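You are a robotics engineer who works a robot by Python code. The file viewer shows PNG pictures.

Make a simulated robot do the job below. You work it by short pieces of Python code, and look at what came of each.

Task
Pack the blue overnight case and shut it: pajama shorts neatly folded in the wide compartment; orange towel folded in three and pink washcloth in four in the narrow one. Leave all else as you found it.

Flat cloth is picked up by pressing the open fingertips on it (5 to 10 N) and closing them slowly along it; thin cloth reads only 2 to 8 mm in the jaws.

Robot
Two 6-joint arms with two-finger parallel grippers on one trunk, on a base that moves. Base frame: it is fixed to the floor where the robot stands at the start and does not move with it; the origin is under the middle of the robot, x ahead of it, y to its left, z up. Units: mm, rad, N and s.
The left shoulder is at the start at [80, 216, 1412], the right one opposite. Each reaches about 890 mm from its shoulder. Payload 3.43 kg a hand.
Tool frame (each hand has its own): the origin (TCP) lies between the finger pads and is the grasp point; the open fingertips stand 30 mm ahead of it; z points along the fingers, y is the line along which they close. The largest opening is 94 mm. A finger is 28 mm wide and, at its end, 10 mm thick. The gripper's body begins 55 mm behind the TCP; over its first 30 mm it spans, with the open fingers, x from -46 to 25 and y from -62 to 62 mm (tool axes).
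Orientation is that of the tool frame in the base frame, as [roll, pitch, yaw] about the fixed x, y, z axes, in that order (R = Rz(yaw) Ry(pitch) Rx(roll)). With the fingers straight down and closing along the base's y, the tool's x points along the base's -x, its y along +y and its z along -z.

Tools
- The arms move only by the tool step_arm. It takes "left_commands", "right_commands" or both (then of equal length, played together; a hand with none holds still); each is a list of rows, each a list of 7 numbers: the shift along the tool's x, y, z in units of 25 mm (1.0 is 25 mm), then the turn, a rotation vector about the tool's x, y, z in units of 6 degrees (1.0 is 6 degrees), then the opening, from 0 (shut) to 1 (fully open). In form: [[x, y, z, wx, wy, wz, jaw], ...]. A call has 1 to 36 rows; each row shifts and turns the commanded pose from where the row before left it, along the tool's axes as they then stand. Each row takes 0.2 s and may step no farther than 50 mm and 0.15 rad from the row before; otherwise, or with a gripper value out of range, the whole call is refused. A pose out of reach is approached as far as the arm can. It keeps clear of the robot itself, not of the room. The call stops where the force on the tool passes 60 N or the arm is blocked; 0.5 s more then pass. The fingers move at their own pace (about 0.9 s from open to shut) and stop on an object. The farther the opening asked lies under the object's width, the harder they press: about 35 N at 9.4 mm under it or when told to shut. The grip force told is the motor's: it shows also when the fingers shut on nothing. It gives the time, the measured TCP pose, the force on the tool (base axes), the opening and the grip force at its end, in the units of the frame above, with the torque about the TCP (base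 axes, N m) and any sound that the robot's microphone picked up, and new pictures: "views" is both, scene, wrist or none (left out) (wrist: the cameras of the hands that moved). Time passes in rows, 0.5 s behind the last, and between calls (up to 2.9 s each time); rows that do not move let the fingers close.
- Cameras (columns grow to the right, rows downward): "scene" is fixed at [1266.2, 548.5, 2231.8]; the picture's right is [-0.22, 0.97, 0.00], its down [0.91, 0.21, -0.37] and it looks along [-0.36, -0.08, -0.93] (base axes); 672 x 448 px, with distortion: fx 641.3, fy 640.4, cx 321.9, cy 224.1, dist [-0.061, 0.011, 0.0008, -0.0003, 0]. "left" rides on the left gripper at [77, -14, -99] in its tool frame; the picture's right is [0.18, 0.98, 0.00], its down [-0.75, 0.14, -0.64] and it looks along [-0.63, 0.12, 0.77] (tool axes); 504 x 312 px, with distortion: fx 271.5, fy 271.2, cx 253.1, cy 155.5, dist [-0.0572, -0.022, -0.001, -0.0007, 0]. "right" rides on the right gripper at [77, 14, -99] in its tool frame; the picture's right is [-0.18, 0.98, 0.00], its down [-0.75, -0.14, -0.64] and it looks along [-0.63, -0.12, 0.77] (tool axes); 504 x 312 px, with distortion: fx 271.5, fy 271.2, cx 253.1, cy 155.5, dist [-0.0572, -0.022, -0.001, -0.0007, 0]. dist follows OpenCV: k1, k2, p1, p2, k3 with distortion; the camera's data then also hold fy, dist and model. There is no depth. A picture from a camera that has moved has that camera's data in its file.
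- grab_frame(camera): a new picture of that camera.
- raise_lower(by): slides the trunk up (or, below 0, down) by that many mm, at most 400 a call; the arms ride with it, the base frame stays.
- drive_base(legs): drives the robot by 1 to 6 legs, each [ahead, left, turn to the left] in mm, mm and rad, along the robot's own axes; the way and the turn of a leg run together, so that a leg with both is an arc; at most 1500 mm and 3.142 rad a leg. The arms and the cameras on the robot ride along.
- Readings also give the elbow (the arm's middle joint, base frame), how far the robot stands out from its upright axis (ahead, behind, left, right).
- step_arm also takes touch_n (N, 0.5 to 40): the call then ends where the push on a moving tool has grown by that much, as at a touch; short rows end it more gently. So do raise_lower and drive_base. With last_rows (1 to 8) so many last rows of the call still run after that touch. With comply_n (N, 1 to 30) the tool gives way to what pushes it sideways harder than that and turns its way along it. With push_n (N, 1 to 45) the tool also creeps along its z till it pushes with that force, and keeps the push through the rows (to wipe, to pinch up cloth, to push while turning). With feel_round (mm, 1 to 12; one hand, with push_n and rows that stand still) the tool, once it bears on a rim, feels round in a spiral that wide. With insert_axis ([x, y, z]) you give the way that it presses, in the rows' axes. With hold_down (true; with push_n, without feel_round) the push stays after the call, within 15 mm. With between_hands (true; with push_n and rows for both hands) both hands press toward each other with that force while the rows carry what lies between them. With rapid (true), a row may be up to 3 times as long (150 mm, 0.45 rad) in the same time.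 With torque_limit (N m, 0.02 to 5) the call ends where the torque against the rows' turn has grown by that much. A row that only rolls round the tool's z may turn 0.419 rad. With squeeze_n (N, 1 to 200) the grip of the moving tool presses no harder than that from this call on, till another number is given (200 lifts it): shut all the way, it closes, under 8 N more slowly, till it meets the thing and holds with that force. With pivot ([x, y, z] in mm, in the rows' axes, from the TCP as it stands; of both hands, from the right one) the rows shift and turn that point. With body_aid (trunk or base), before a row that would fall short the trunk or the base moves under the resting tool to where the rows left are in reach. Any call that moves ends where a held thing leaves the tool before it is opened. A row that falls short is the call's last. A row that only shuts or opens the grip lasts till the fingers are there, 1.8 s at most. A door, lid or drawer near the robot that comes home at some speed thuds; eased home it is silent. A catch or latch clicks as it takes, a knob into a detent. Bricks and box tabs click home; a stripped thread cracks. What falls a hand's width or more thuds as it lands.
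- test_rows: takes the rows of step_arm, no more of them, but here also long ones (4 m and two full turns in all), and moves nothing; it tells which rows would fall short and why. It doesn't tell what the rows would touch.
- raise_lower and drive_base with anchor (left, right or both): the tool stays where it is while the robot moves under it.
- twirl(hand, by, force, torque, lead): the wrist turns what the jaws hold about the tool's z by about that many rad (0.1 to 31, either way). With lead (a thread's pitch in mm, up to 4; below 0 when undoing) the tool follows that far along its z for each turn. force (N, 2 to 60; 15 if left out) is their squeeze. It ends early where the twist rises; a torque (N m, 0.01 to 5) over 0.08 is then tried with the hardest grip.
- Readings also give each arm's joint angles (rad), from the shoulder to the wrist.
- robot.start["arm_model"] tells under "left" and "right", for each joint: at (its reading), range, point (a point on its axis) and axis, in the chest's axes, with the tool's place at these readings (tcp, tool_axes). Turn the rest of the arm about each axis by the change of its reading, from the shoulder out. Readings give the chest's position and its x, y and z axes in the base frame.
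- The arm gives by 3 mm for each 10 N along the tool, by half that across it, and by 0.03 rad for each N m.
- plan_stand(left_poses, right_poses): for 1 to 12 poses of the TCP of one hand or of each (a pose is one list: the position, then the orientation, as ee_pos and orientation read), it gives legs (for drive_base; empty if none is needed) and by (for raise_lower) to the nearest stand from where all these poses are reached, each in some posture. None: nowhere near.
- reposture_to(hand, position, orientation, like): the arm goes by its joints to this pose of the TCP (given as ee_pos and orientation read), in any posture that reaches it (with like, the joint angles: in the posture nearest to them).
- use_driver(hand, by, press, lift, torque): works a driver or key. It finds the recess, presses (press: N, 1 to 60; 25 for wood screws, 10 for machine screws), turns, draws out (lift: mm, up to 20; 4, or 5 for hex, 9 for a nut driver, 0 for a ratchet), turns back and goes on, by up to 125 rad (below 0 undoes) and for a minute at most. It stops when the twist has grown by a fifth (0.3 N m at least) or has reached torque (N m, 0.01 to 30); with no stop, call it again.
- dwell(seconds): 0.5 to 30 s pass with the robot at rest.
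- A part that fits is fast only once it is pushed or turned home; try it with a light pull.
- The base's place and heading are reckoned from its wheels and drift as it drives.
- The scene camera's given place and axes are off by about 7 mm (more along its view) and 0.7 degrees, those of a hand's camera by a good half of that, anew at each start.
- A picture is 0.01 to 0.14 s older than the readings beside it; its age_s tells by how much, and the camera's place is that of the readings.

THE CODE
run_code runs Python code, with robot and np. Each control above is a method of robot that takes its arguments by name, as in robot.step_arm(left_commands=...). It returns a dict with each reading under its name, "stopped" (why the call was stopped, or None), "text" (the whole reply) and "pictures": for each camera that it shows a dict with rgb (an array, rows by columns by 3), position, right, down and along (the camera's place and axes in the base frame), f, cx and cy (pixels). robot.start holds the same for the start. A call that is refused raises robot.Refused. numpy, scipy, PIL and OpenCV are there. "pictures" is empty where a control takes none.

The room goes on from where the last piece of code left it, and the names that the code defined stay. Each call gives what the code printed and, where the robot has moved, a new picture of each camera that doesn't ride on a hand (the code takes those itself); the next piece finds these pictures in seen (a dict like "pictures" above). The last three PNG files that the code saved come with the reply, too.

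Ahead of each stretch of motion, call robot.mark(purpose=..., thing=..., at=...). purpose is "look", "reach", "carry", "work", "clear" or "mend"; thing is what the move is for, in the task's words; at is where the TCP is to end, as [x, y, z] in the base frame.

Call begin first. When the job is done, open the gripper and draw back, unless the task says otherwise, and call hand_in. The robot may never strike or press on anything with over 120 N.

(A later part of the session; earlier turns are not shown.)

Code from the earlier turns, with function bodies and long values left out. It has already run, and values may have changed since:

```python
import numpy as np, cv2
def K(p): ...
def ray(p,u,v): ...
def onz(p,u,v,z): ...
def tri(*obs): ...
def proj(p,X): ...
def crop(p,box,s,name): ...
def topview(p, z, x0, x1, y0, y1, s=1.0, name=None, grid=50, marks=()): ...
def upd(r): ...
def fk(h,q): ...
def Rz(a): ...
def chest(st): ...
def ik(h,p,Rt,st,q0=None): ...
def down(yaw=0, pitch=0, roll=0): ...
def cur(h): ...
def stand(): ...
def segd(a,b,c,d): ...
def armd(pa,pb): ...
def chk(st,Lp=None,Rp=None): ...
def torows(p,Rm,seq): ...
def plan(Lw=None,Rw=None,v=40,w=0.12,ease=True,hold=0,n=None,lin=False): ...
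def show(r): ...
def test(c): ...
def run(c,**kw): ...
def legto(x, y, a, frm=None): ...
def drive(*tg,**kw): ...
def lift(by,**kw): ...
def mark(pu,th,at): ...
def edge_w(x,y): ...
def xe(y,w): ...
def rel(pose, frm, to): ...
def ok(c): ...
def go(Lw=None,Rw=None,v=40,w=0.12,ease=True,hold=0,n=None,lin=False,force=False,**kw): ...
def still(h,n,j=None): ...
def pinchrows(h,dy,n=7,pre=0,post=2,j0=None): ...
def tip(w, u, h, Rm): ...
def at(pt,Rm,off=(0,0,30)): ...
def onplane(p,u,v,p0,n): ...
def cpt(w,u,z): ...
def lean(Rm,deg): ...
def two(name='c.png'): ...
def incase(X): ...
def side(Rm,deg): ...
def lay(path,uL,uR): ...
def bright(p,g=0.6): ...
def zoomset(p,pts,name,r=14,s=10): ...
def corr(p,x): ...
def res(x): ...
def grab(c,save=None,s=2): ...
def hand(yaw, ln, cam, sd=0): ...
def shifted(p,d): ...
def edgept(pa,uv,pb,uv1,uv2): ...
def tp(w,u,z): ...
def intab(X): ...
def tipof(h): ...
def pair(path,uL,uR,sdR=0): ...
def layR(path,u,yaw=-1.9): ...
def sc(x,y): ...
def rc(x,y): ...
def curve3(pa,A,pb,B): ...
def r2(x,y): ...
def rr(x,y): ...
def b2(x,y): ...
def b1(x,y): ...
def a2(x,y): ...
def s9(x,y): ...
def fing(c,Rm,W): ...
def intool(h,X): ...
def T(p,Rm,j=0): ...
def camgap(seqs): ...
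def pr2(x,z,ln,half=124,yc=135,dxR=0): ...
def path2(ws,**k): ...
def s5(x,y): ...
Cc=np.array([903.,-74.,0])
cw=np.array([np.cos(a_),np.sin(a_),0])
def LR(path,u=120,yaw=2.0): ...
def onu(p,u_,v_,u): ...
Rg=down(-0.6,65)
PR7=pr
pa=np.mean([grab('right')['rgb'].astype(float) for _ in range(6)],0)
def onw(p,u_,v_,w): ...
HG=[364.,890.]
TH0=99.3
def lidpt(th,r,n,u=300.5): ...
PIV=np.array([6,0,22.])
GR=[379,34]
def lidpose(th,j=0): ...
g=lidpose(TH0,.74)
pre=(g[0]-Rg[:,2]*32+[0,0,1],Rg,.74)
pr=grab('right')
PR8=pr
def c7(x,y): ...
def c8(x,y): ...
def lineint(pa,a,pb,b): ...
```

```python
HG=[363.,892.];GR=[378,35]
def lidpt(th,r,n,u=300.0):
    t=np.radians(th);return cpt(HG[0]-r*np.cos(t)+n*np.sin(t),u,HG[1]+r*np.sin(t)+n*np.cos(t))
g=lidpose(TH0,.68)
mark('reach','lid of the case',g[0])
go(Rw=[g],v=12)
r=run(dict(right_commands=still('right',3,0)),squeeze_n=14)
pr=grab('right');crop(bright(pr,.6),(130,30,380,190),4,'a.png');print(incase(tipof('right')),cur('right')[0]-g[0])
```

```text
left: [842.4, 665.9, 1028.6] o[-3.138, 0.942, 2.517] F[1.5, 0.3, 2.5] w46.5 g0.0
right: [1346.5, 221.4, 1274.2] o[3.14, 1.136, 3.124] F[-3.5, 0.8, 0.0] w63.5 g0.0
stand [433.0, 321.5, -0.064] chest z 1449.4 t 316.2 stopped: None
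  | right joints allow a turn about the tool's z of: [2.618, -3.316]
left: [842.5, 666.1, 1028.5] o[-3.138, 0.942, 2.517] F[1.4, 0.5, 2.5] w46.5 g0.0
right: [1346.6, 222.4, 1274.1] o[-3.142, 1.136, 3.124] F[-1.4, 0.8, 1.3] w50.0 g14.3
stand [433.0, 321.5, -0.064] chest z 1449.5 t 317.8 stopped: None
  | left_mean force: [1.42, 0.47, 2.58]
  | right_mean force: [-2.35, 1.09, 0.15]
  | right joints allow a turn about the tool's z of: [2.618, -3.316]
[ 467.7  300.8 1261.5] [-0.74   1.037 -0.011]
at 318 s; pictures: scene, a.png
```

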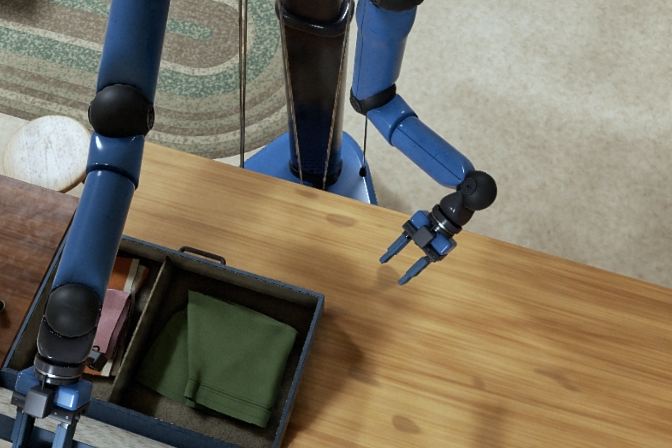

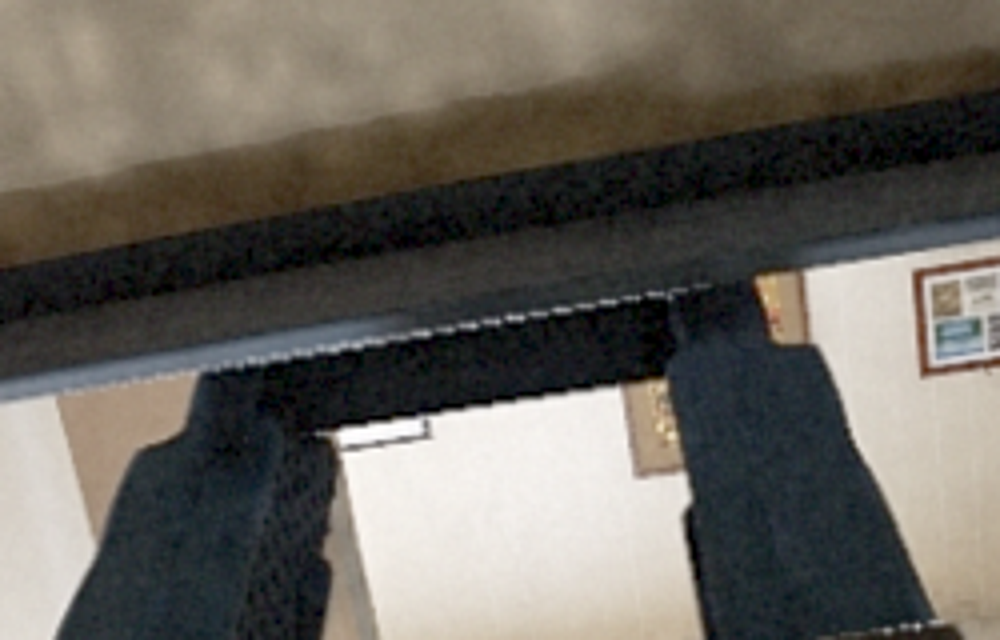

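```python
DU=0.7
def lidpose(th,j=0,dr=0):
    ln=65+(TH0-th)/TH0*20;Rm=down(-0.6,ln);return (lidpt(th,GR[0]+dr,GR[1],300+DU)-Rm@PIV,Rm,j)
def arc(ths,**k): return dict(right_commands=torows(*cur('right'),[lidpose(t,**k) for t in ths]))
full=[98.5,96.5,93.5,90,86,82,78,74,70,67,65,64]
print(ok(arc(full+list(range(60,-1,-4)))))
mark('work','lid of the case',lidpose(0)[0])
r=run(arc(full))
print(r['right_torque'],cur('right')[0]-lidpose(64)[0])
pl,pr=two()
```

```text
True
left: [842.2, 667.0, 1028.4] o[-3.136, 0.942, 2.519] F[1.2, 0.3, 2.4] w46.5 g0.1
right: [1115.1, 226.2, 1258.8] o[-3.135, 1.264, -3.136] F[-2.0, 5.9, -2.8] w50.0 g14.9
stand [433.0, 321.6, -0.062] chest z 1449.4 t 320.6 stopped: None
  | right joints allow a turn about the tool's z of: [2.618, -3.142]
[0.11, -0.3, 0.11] [-0.698  1.712 -0.755]
at 321 s; pictures: scene, c.png
```

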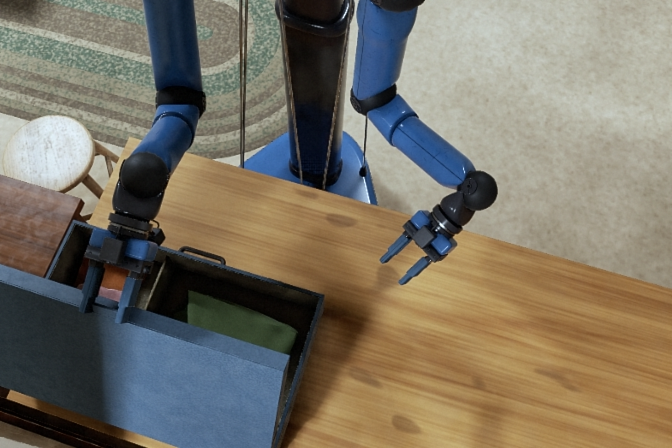

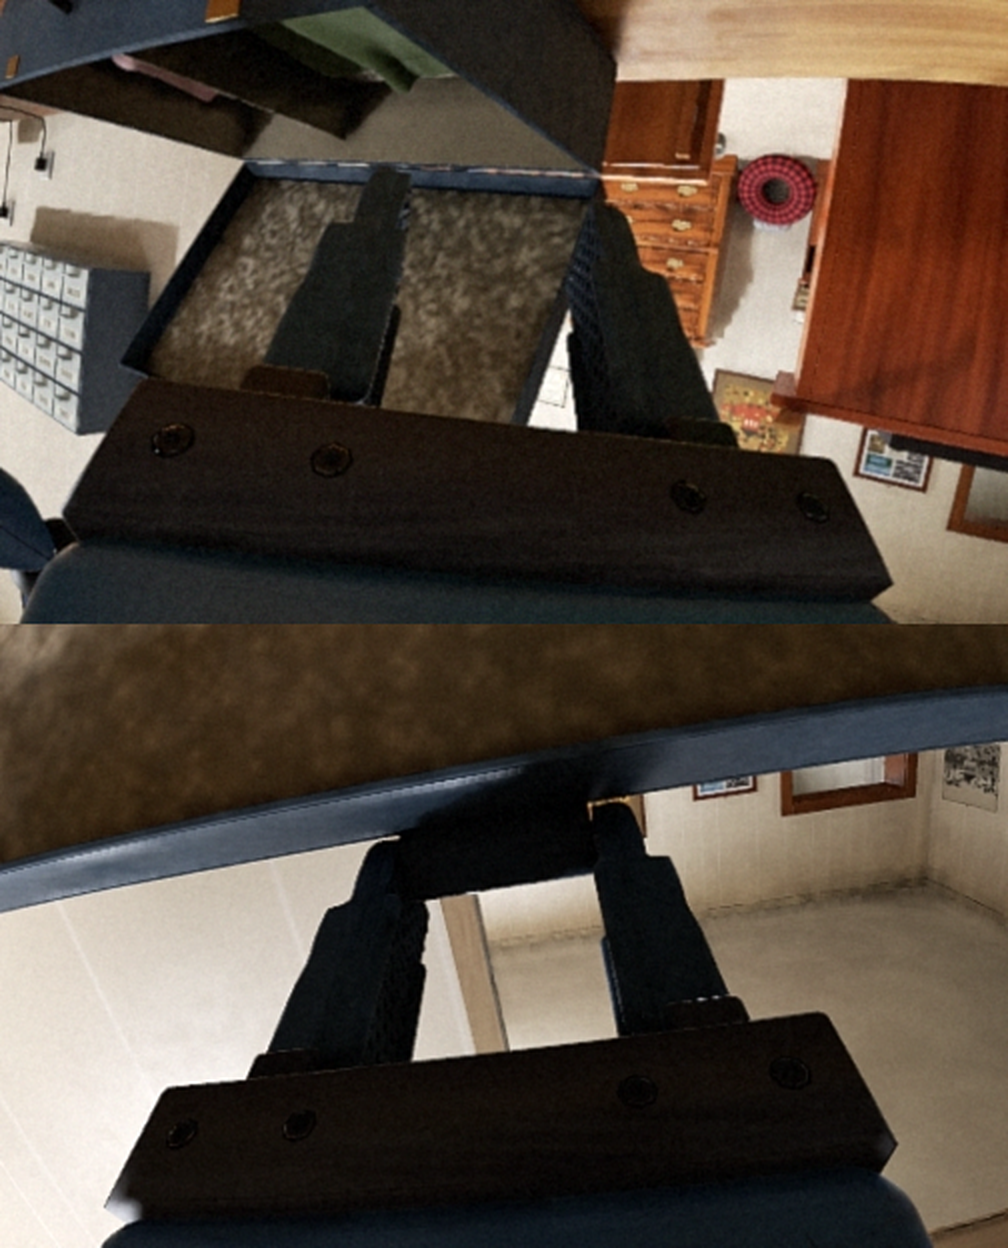

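```python
def lidpose(th,j=0,dr=0):
    ln=65+(TH0-th)/TH0*20;Rm=down(-0.5,ln);du=2.2+(64-th)/64*1.0;return (lidpt(th,GR[0]+dr,GR[1],300+du)-Rm@PIV,Rm,j)
r=run(arc([63,61,58,54.5,50.5,46.5,42.5,38.5,34.5,31,28,26,25]))
print(r['right_torque'],cur('right')[0]-lidpose(25)[0])
pl,pr=two()
```

```text
left: [843.4, 666.7, 1027.9] o[-3.136, 0.941, 2.519] F[0.9, 0.9, 2.2] w46.5 g0.1
right: [923.6, 229.1, 1094.1] o[3.136, 1.389, 3.121] F[4.0, 7.5, -6.0] w50.0 g14.7
stand [433.0, 321.5, -0.064] chest z 1449.4 t 323.5 stopped: None
  | right joints allow a turn about the tool's z of: [2.094, -3.84]
[0.03, -0.1, 0.35] [2.841 0.496 0.888]
at 324 s; pictures: scene, c.png
```

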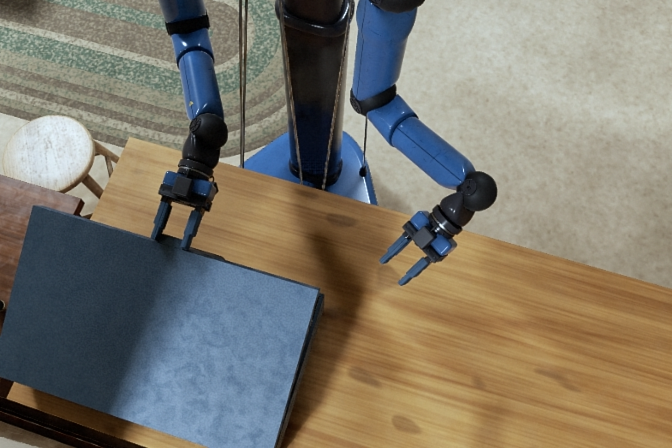

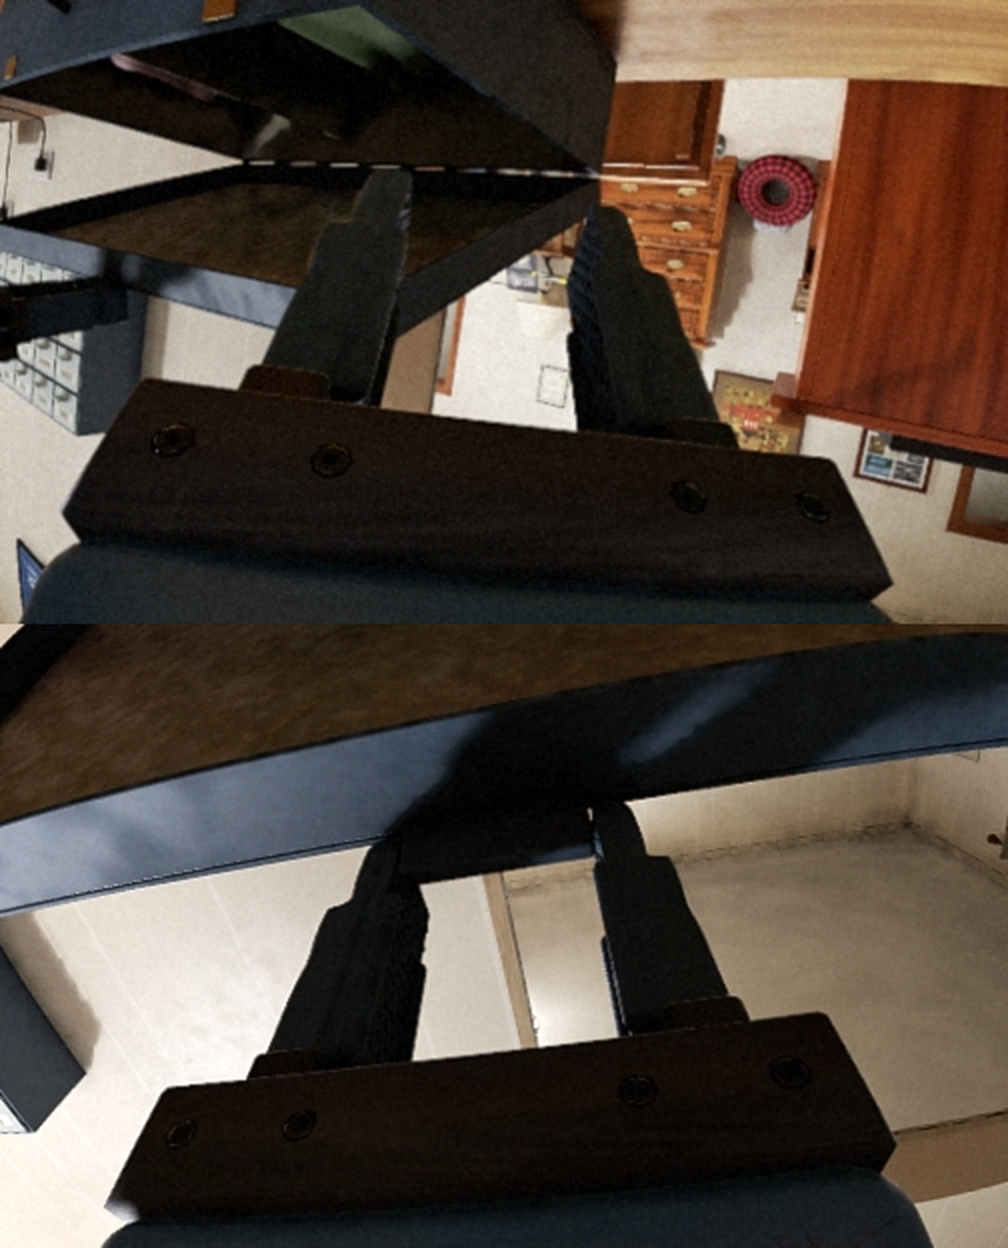

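```python
def ontooly(p,h,u_,v_,y):
    P,Rm=cur(h);o,d=ray(p,u_,v_);o=Rm.T@(o-P);d=Rm.T@d;return (o+d*(y-o[1])/d[1]).round(1)
pa=np.mean([grab('right')['rgb'].astype(float) for _ in range(6)],0);pr['rgb']=pa.astype(np.uint8)
crop(bright(pr,.45),(170,70,340,170),6,'a.png')
for q,y in[((594,858),25),((592,840),25),((588,806),25),((420,884),-25),((402,838),-25)]: print(q,ontooly(pr,'right',*rr(*q),y))
```

```text
(594, 858) [-10.   25.   42.8]
(592, 840) [-4.2 25.  43.6]
(588, 806) [ 5.7 25.  46. ]
(420, 884) [ -1.4 -25.   29.7]
(402, 838) [ 14.6 -25.   28. ]
at 324 s; pictures: a.png
```

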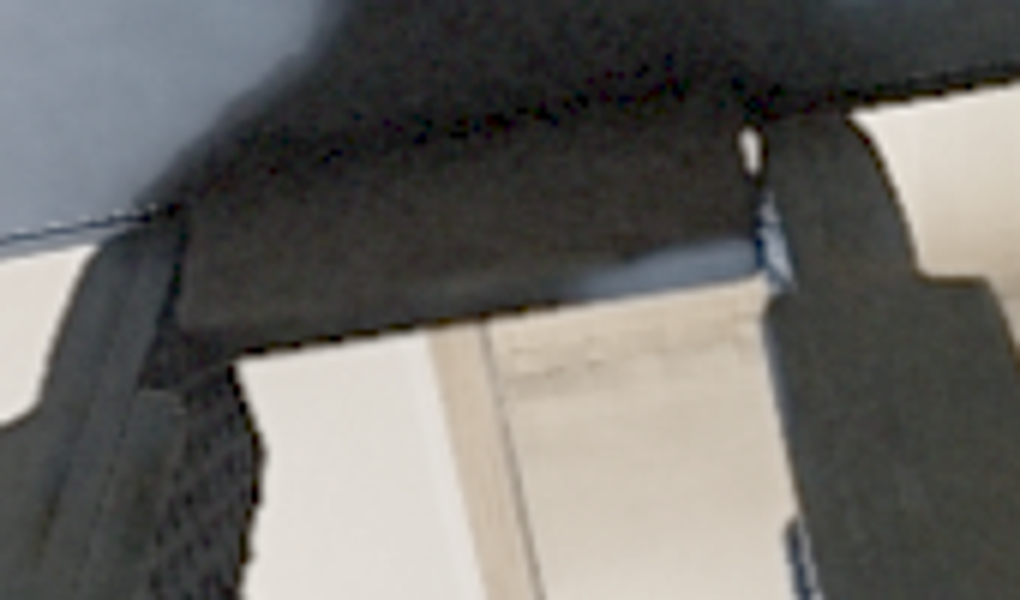

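```python
def lidpose(th,j=0,dr=-4.5):
    ln=65+(TH0-th)/TH0*20;Rm=down(-0.5,ln);du=4.3+(25-th)/25*.5;return (lidpt(th,GR[0]+dr,GR[1],300+du)-Rm@PIV,Rm,j)
r=run(arc([24,22,19,15.5,12,9,6.5,4.5,3.2,2.5]))
print(r['right_torque'],cur('right')[0]-lidpose(2.5)[0])
pl,pr=two()
```

```text
left: [843.3, 665.8, 1028.3] o[-3.136, 0.941, 2.517] F[1.0, 1.1, 2.3] w46.5 g0.0
right: [877.4, 229.7, 953.6] o[3.14, 1.482, 3.126] F[4.4, 0.6, -1.8] w50.0 g14.4
stand [433.0, 321.5, -0.064] chest z 1449.4 t 325.8 stopped: None
  | right joints allow a turn about the tool's z of: [1.047, -4.887]
[-0.01, 0.21, -0.08] [ 1.148 -1.31   2.259]
at 326 s; pictures: scene, c.png
```

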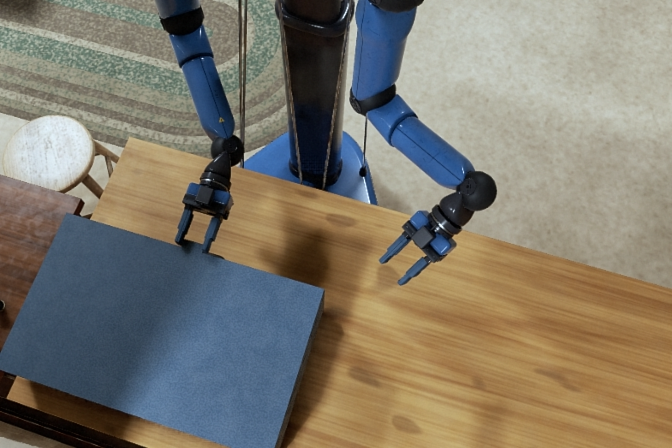

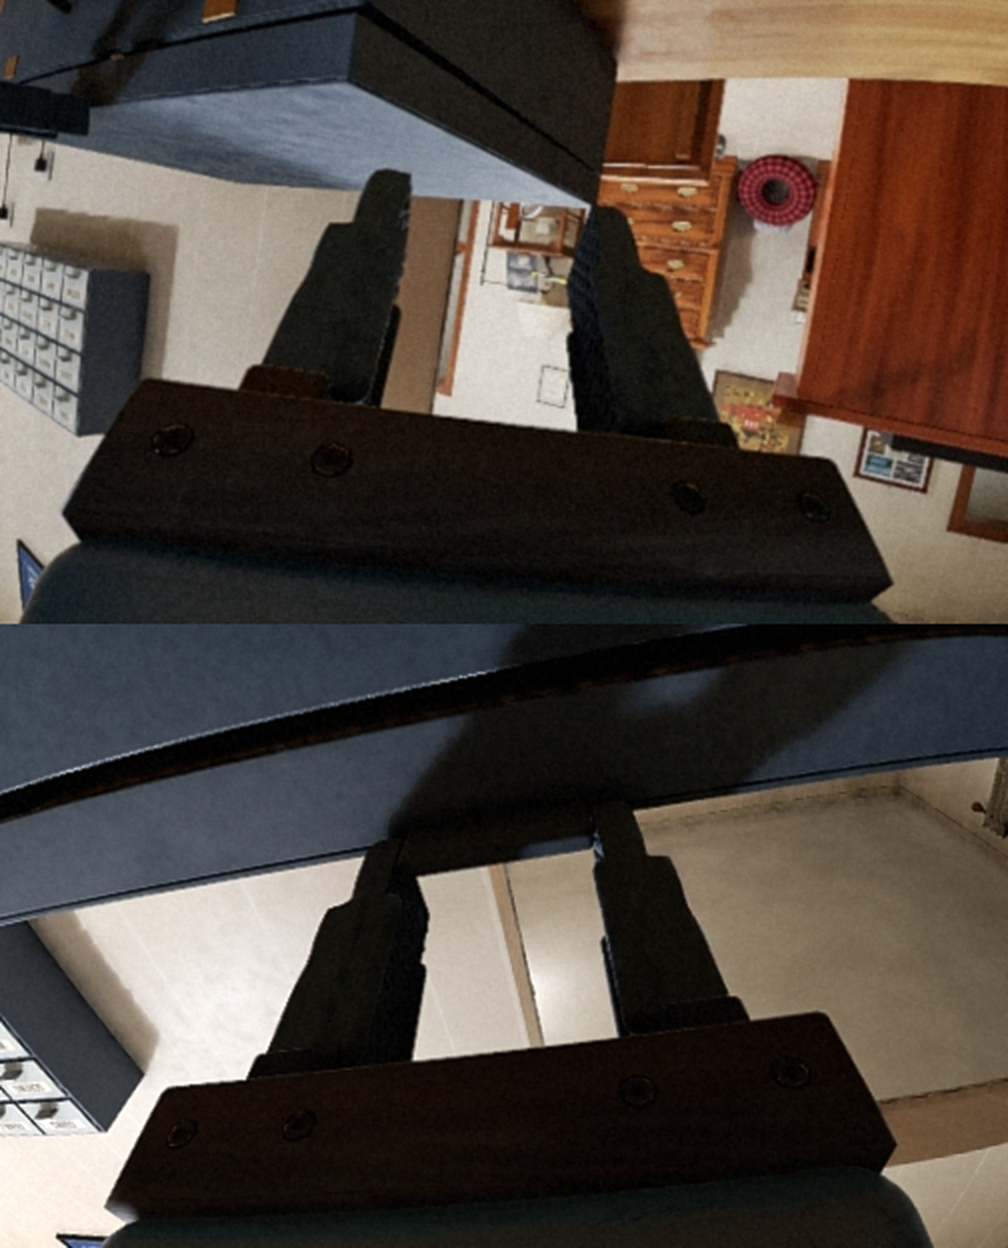

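```python
p0,R0=cur('right')
seq=[(p0+[0.06*k*2.5+0.15*k,0,-2.5*k],R0,0) for k in range(1,11)]
r=run(dict(right_commands=torows(p0,R0,seq)),touch_n=8)
print(cur('right')[0]-p0)
pl,pr=two()
```

```text
left: [842.5, 666.0, 1028.5] o[-3.138, 0.943, 2.517] F[1.0, 1.2, 1.6] w46.5 g0.1
right: [876.5, 229.6, 947.0] o[3.126, 1.487, 3.112] F[0.6, 0.8, -3.6] w50.0 g14.9
stand [433.0, 321.6, -0.064] chest z 1449.3 t 327.5 stopped: stopped in row 6 (right hand): the force on the tool changed by as much as was asked; the commanded pose now lies on the row's line, as far along as the tool got
  | right joints allow a turn about the tool's z of: [1.047, -4.887]
  | stopped in row 6 (right hand): the force on the tool changed by as much as was asked; the commanded pose now lies on the row's line, as far along as the tool got
[-0.9 -0.1 -6.6]
at 327 s; pictures: scene, c.png
```

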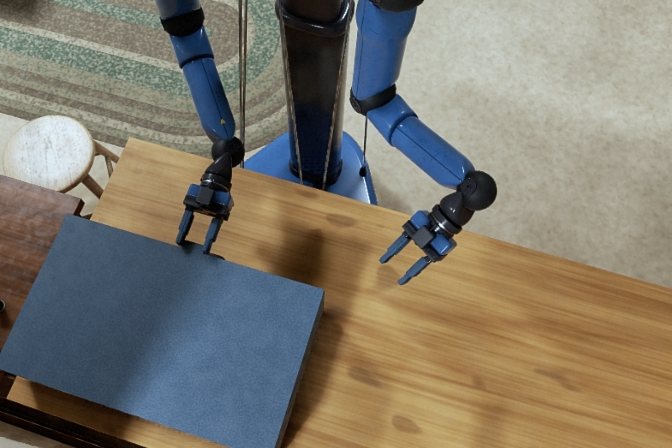

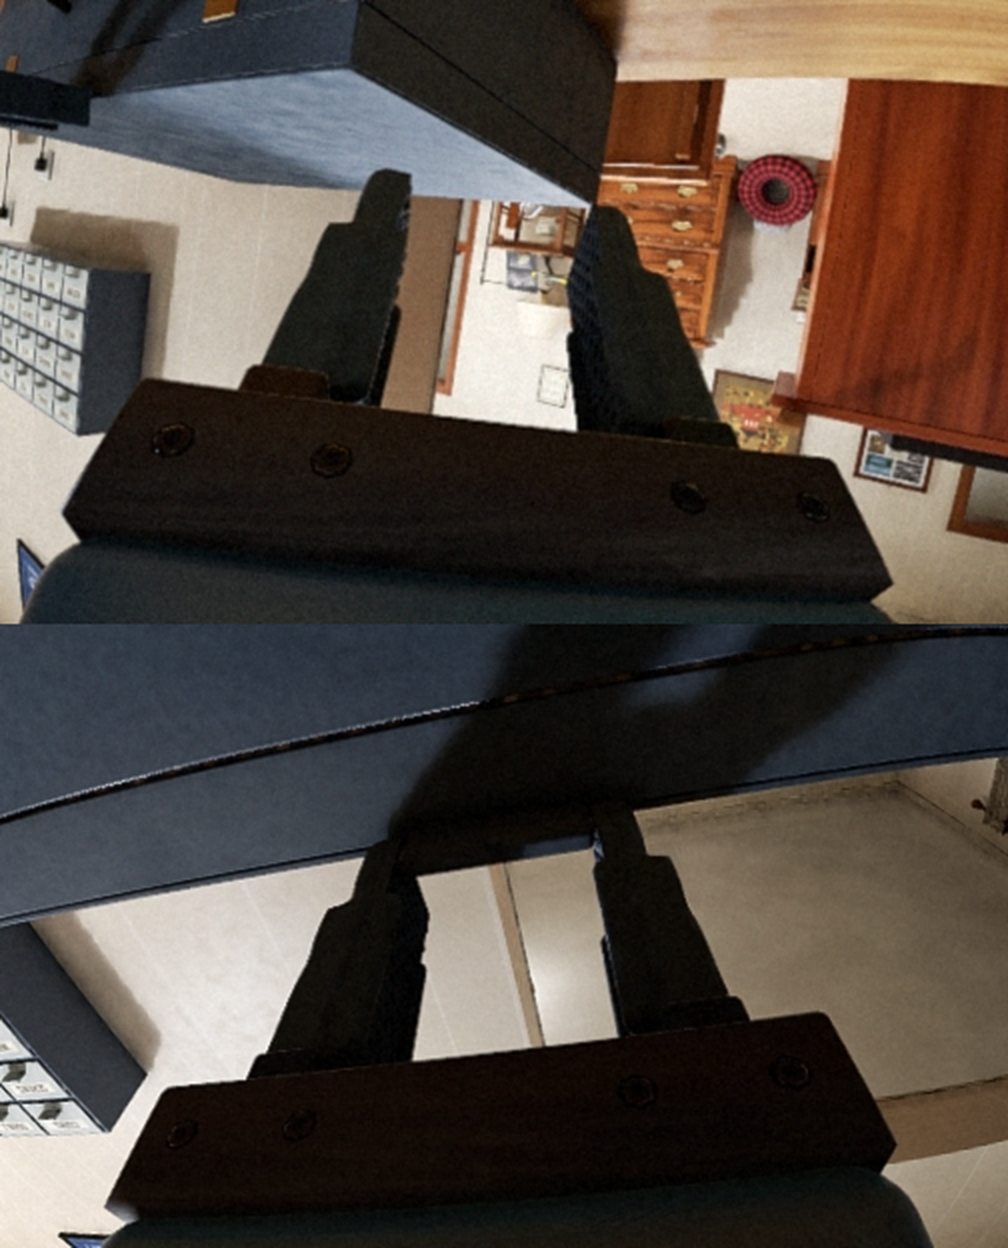

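```python
p0,R0=cur('right')
seq=[(p0+[0.3*k,0,-1.25*k],R0,0) for k in range(1,5)];seq+=[seq[-1]]*2
r=run(dict(right_commands=torows(p0,R0,seq)))
print(cur('right')[0]-p0, [l for l in r['text'].split('\n') if 'sound' in l or 'click' in l or 'thud' in l])
pl,pr=two()
crop(bright(pl,.55),(60,0,320,110),4,'a.png')
```

```text
left: [841.6, 665.7, 1028.8] o[-3.138, 0.943, 2.515] F[1.4, 1.1, 2.4] w46.5 g0.1
right: [876.4, 229.6, 946.3] o[3.091, 1.49, 3.077] F[-0.8, -1.4, 8.3] w50.0 g14.7
stand [432.9, 321.5, -0.064] chest z 1449.5 t 328.7 stopped: None
  | left_mean force: [1.35, 1.24, 2.31]
  | right_mean force: [-0.25, -1.13, 8.18]
  | right joints allow a turn about the tool's z of: [1.047, -4.887]
[-0.1  0.  -0.7] []
at 329 s; pictures: scene, c.png, a.png
```

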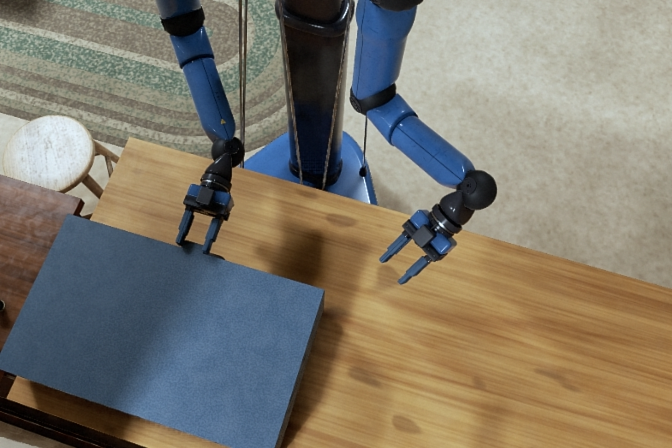

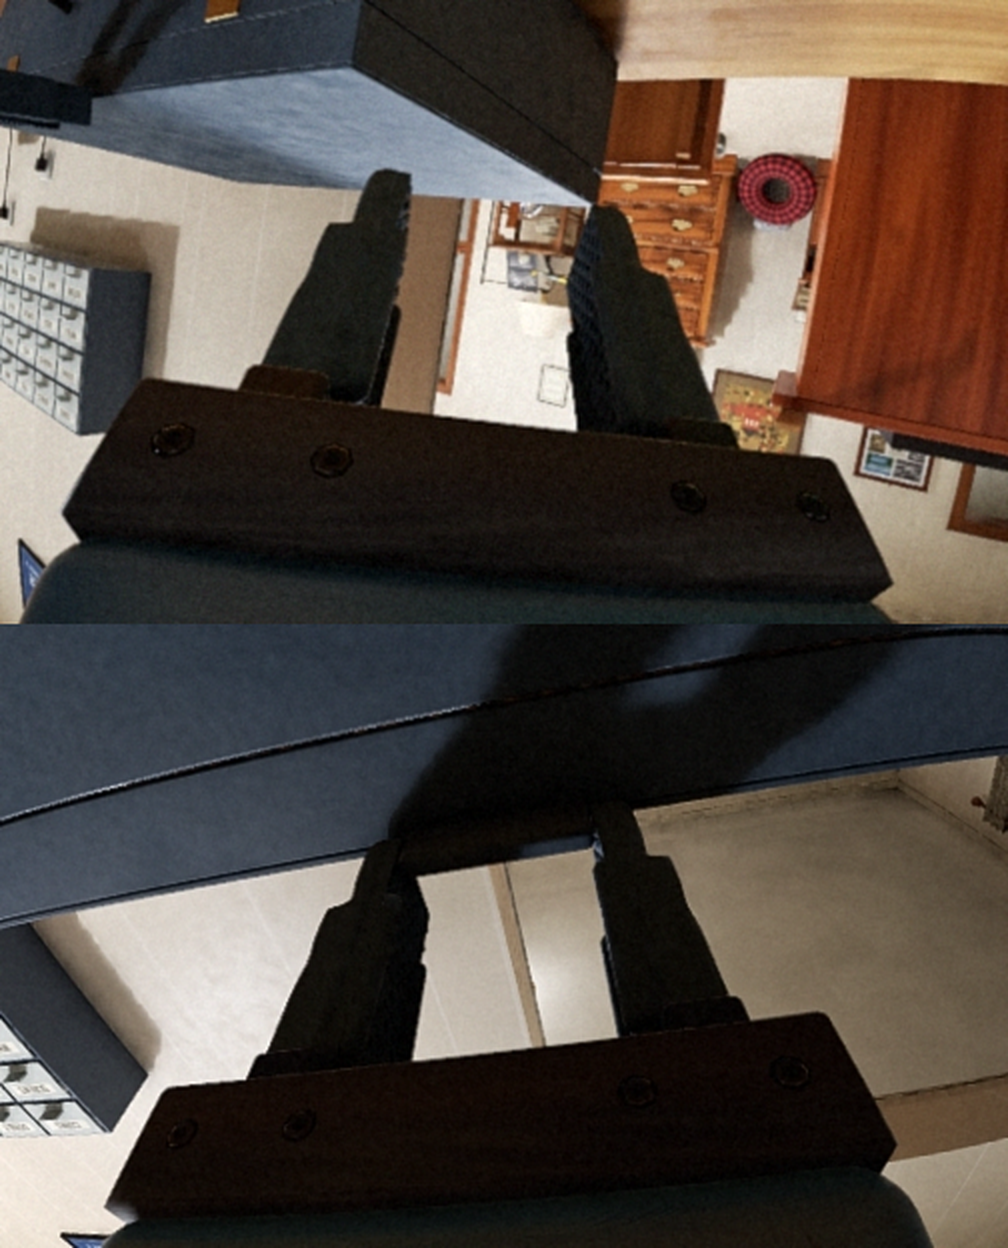

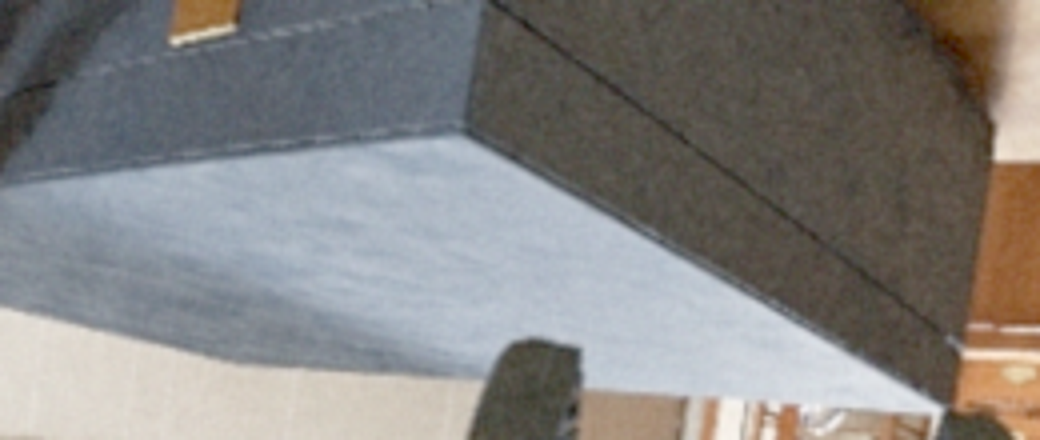

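```python
p0,R0=cur('right');pL0,RL0=cur('left')
Rs=[(p0+[0,0,-1],R0,.7),(p0+[-3,0,0],R0,.78),(p0+[-14,0,3],R0,.86),(p0+[-36,-2,12],down(-.5,82),.94),(p0+[-58,-8,32],down(-.5,78),1),(p0+[-74,-16,56],down(-.5,74),1),(p0+[-82,-22,74],down(-.5,71),1),(p0+[-85,-24,80],down(-.5,70),1)]
Ls=[(pL0,RL0,j) for j in np.linspace(.56,1,8)]
c=dict(right_commands=torows(p0,R0,Rs),left_commands=torows(pL0,RL0,Ls))
mark('clear','lid of the case',Rs[-1][0])
print(ok(c));r=run(c,squeeze_n=200)
S=grab('scene','s.png');pl,pr=two()
```

```text
True
left: [842.1, 665.9, 1028.7] o[-3.136, 0.942, 2.517] F[2.4, 0.7, 2.6] w93.7 g0.0
right: [792.3, 205.8, 1022.8] o[-3.129, 1.206, -3.129] F[-2.4, 1.0, -2.2] w93.9 g0.1
stand [433.0, 321.5, -0.064] chest z 1449.4 t 330.8 stopped: None
  | left joints allow a turn about the tool's z of: [1.571, -4.189]
  | right joints allow a turn about the tool's z of: [1.745, -4.189]
at 331 s; pictures: scene, s.png, c.png
```

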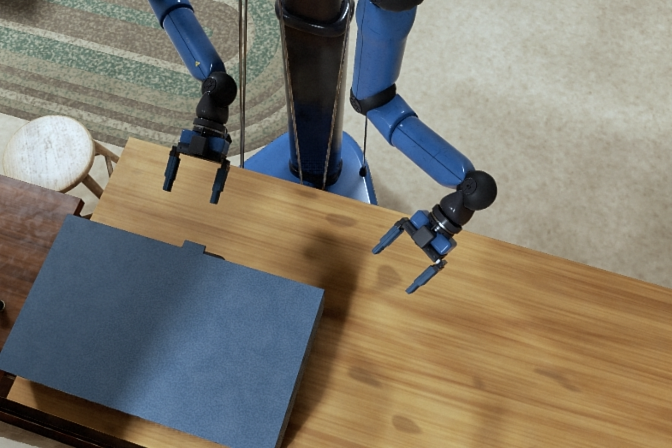

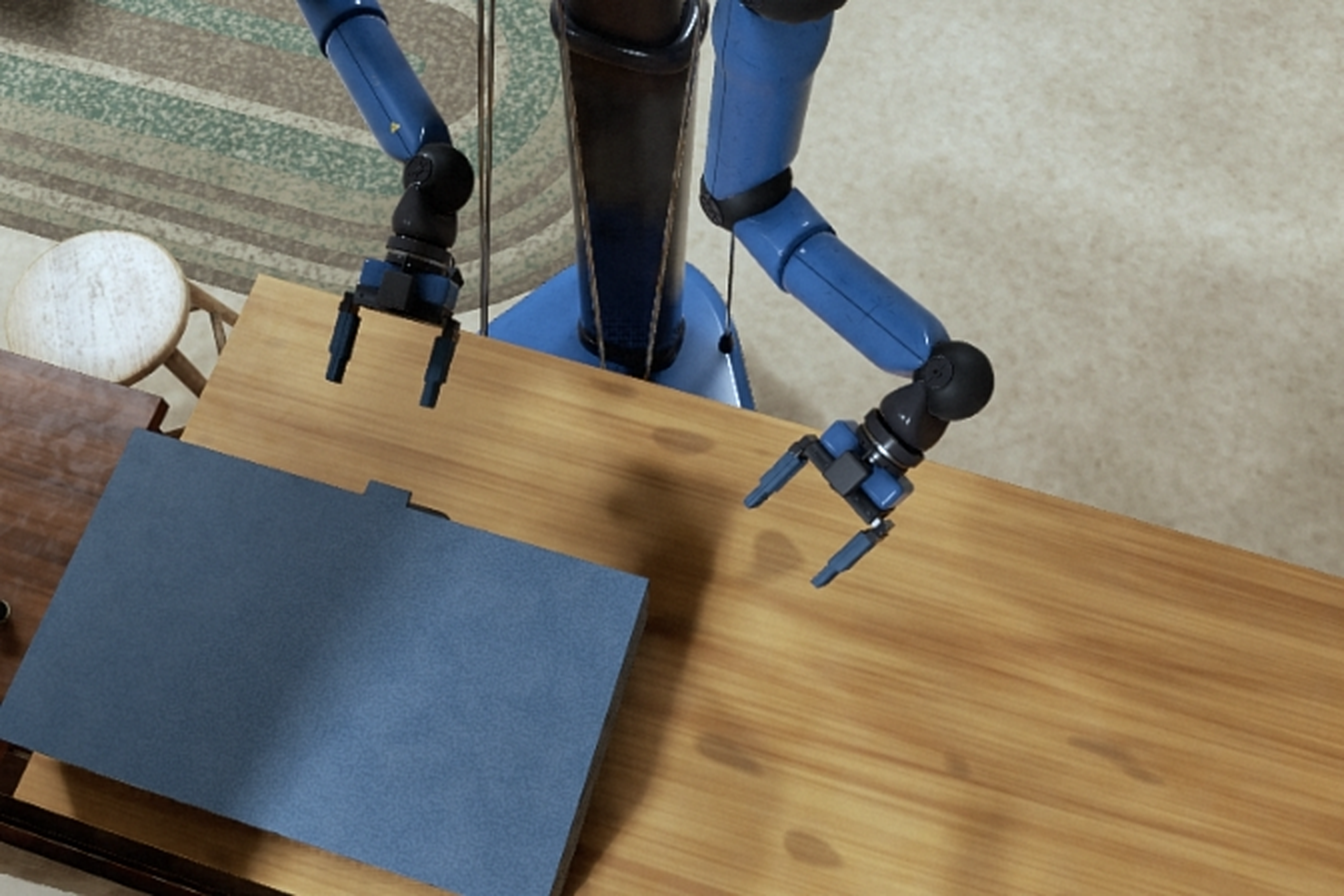

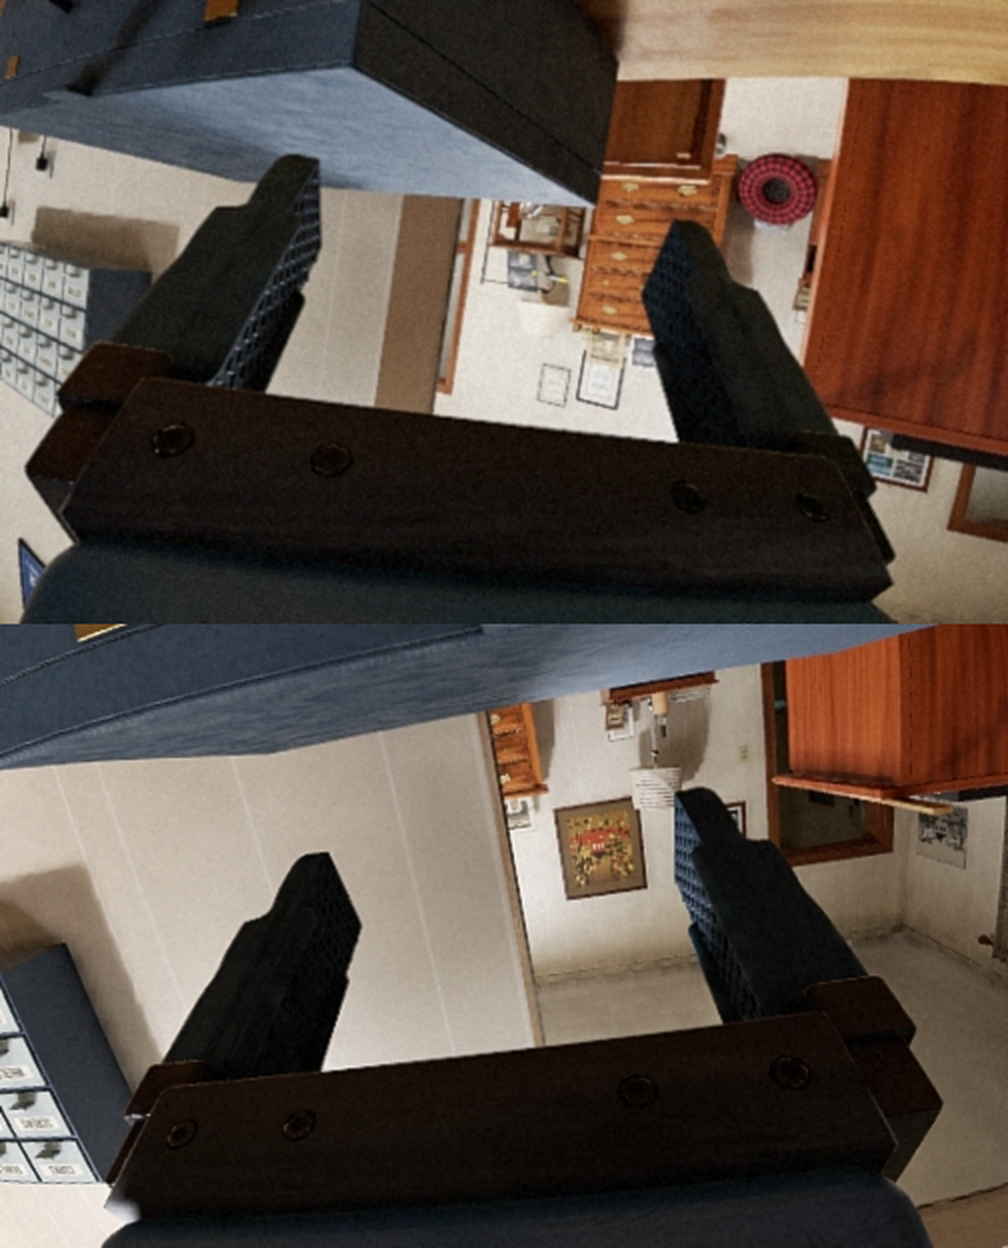

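Request:
hand_in()

```text
Handed in.
```

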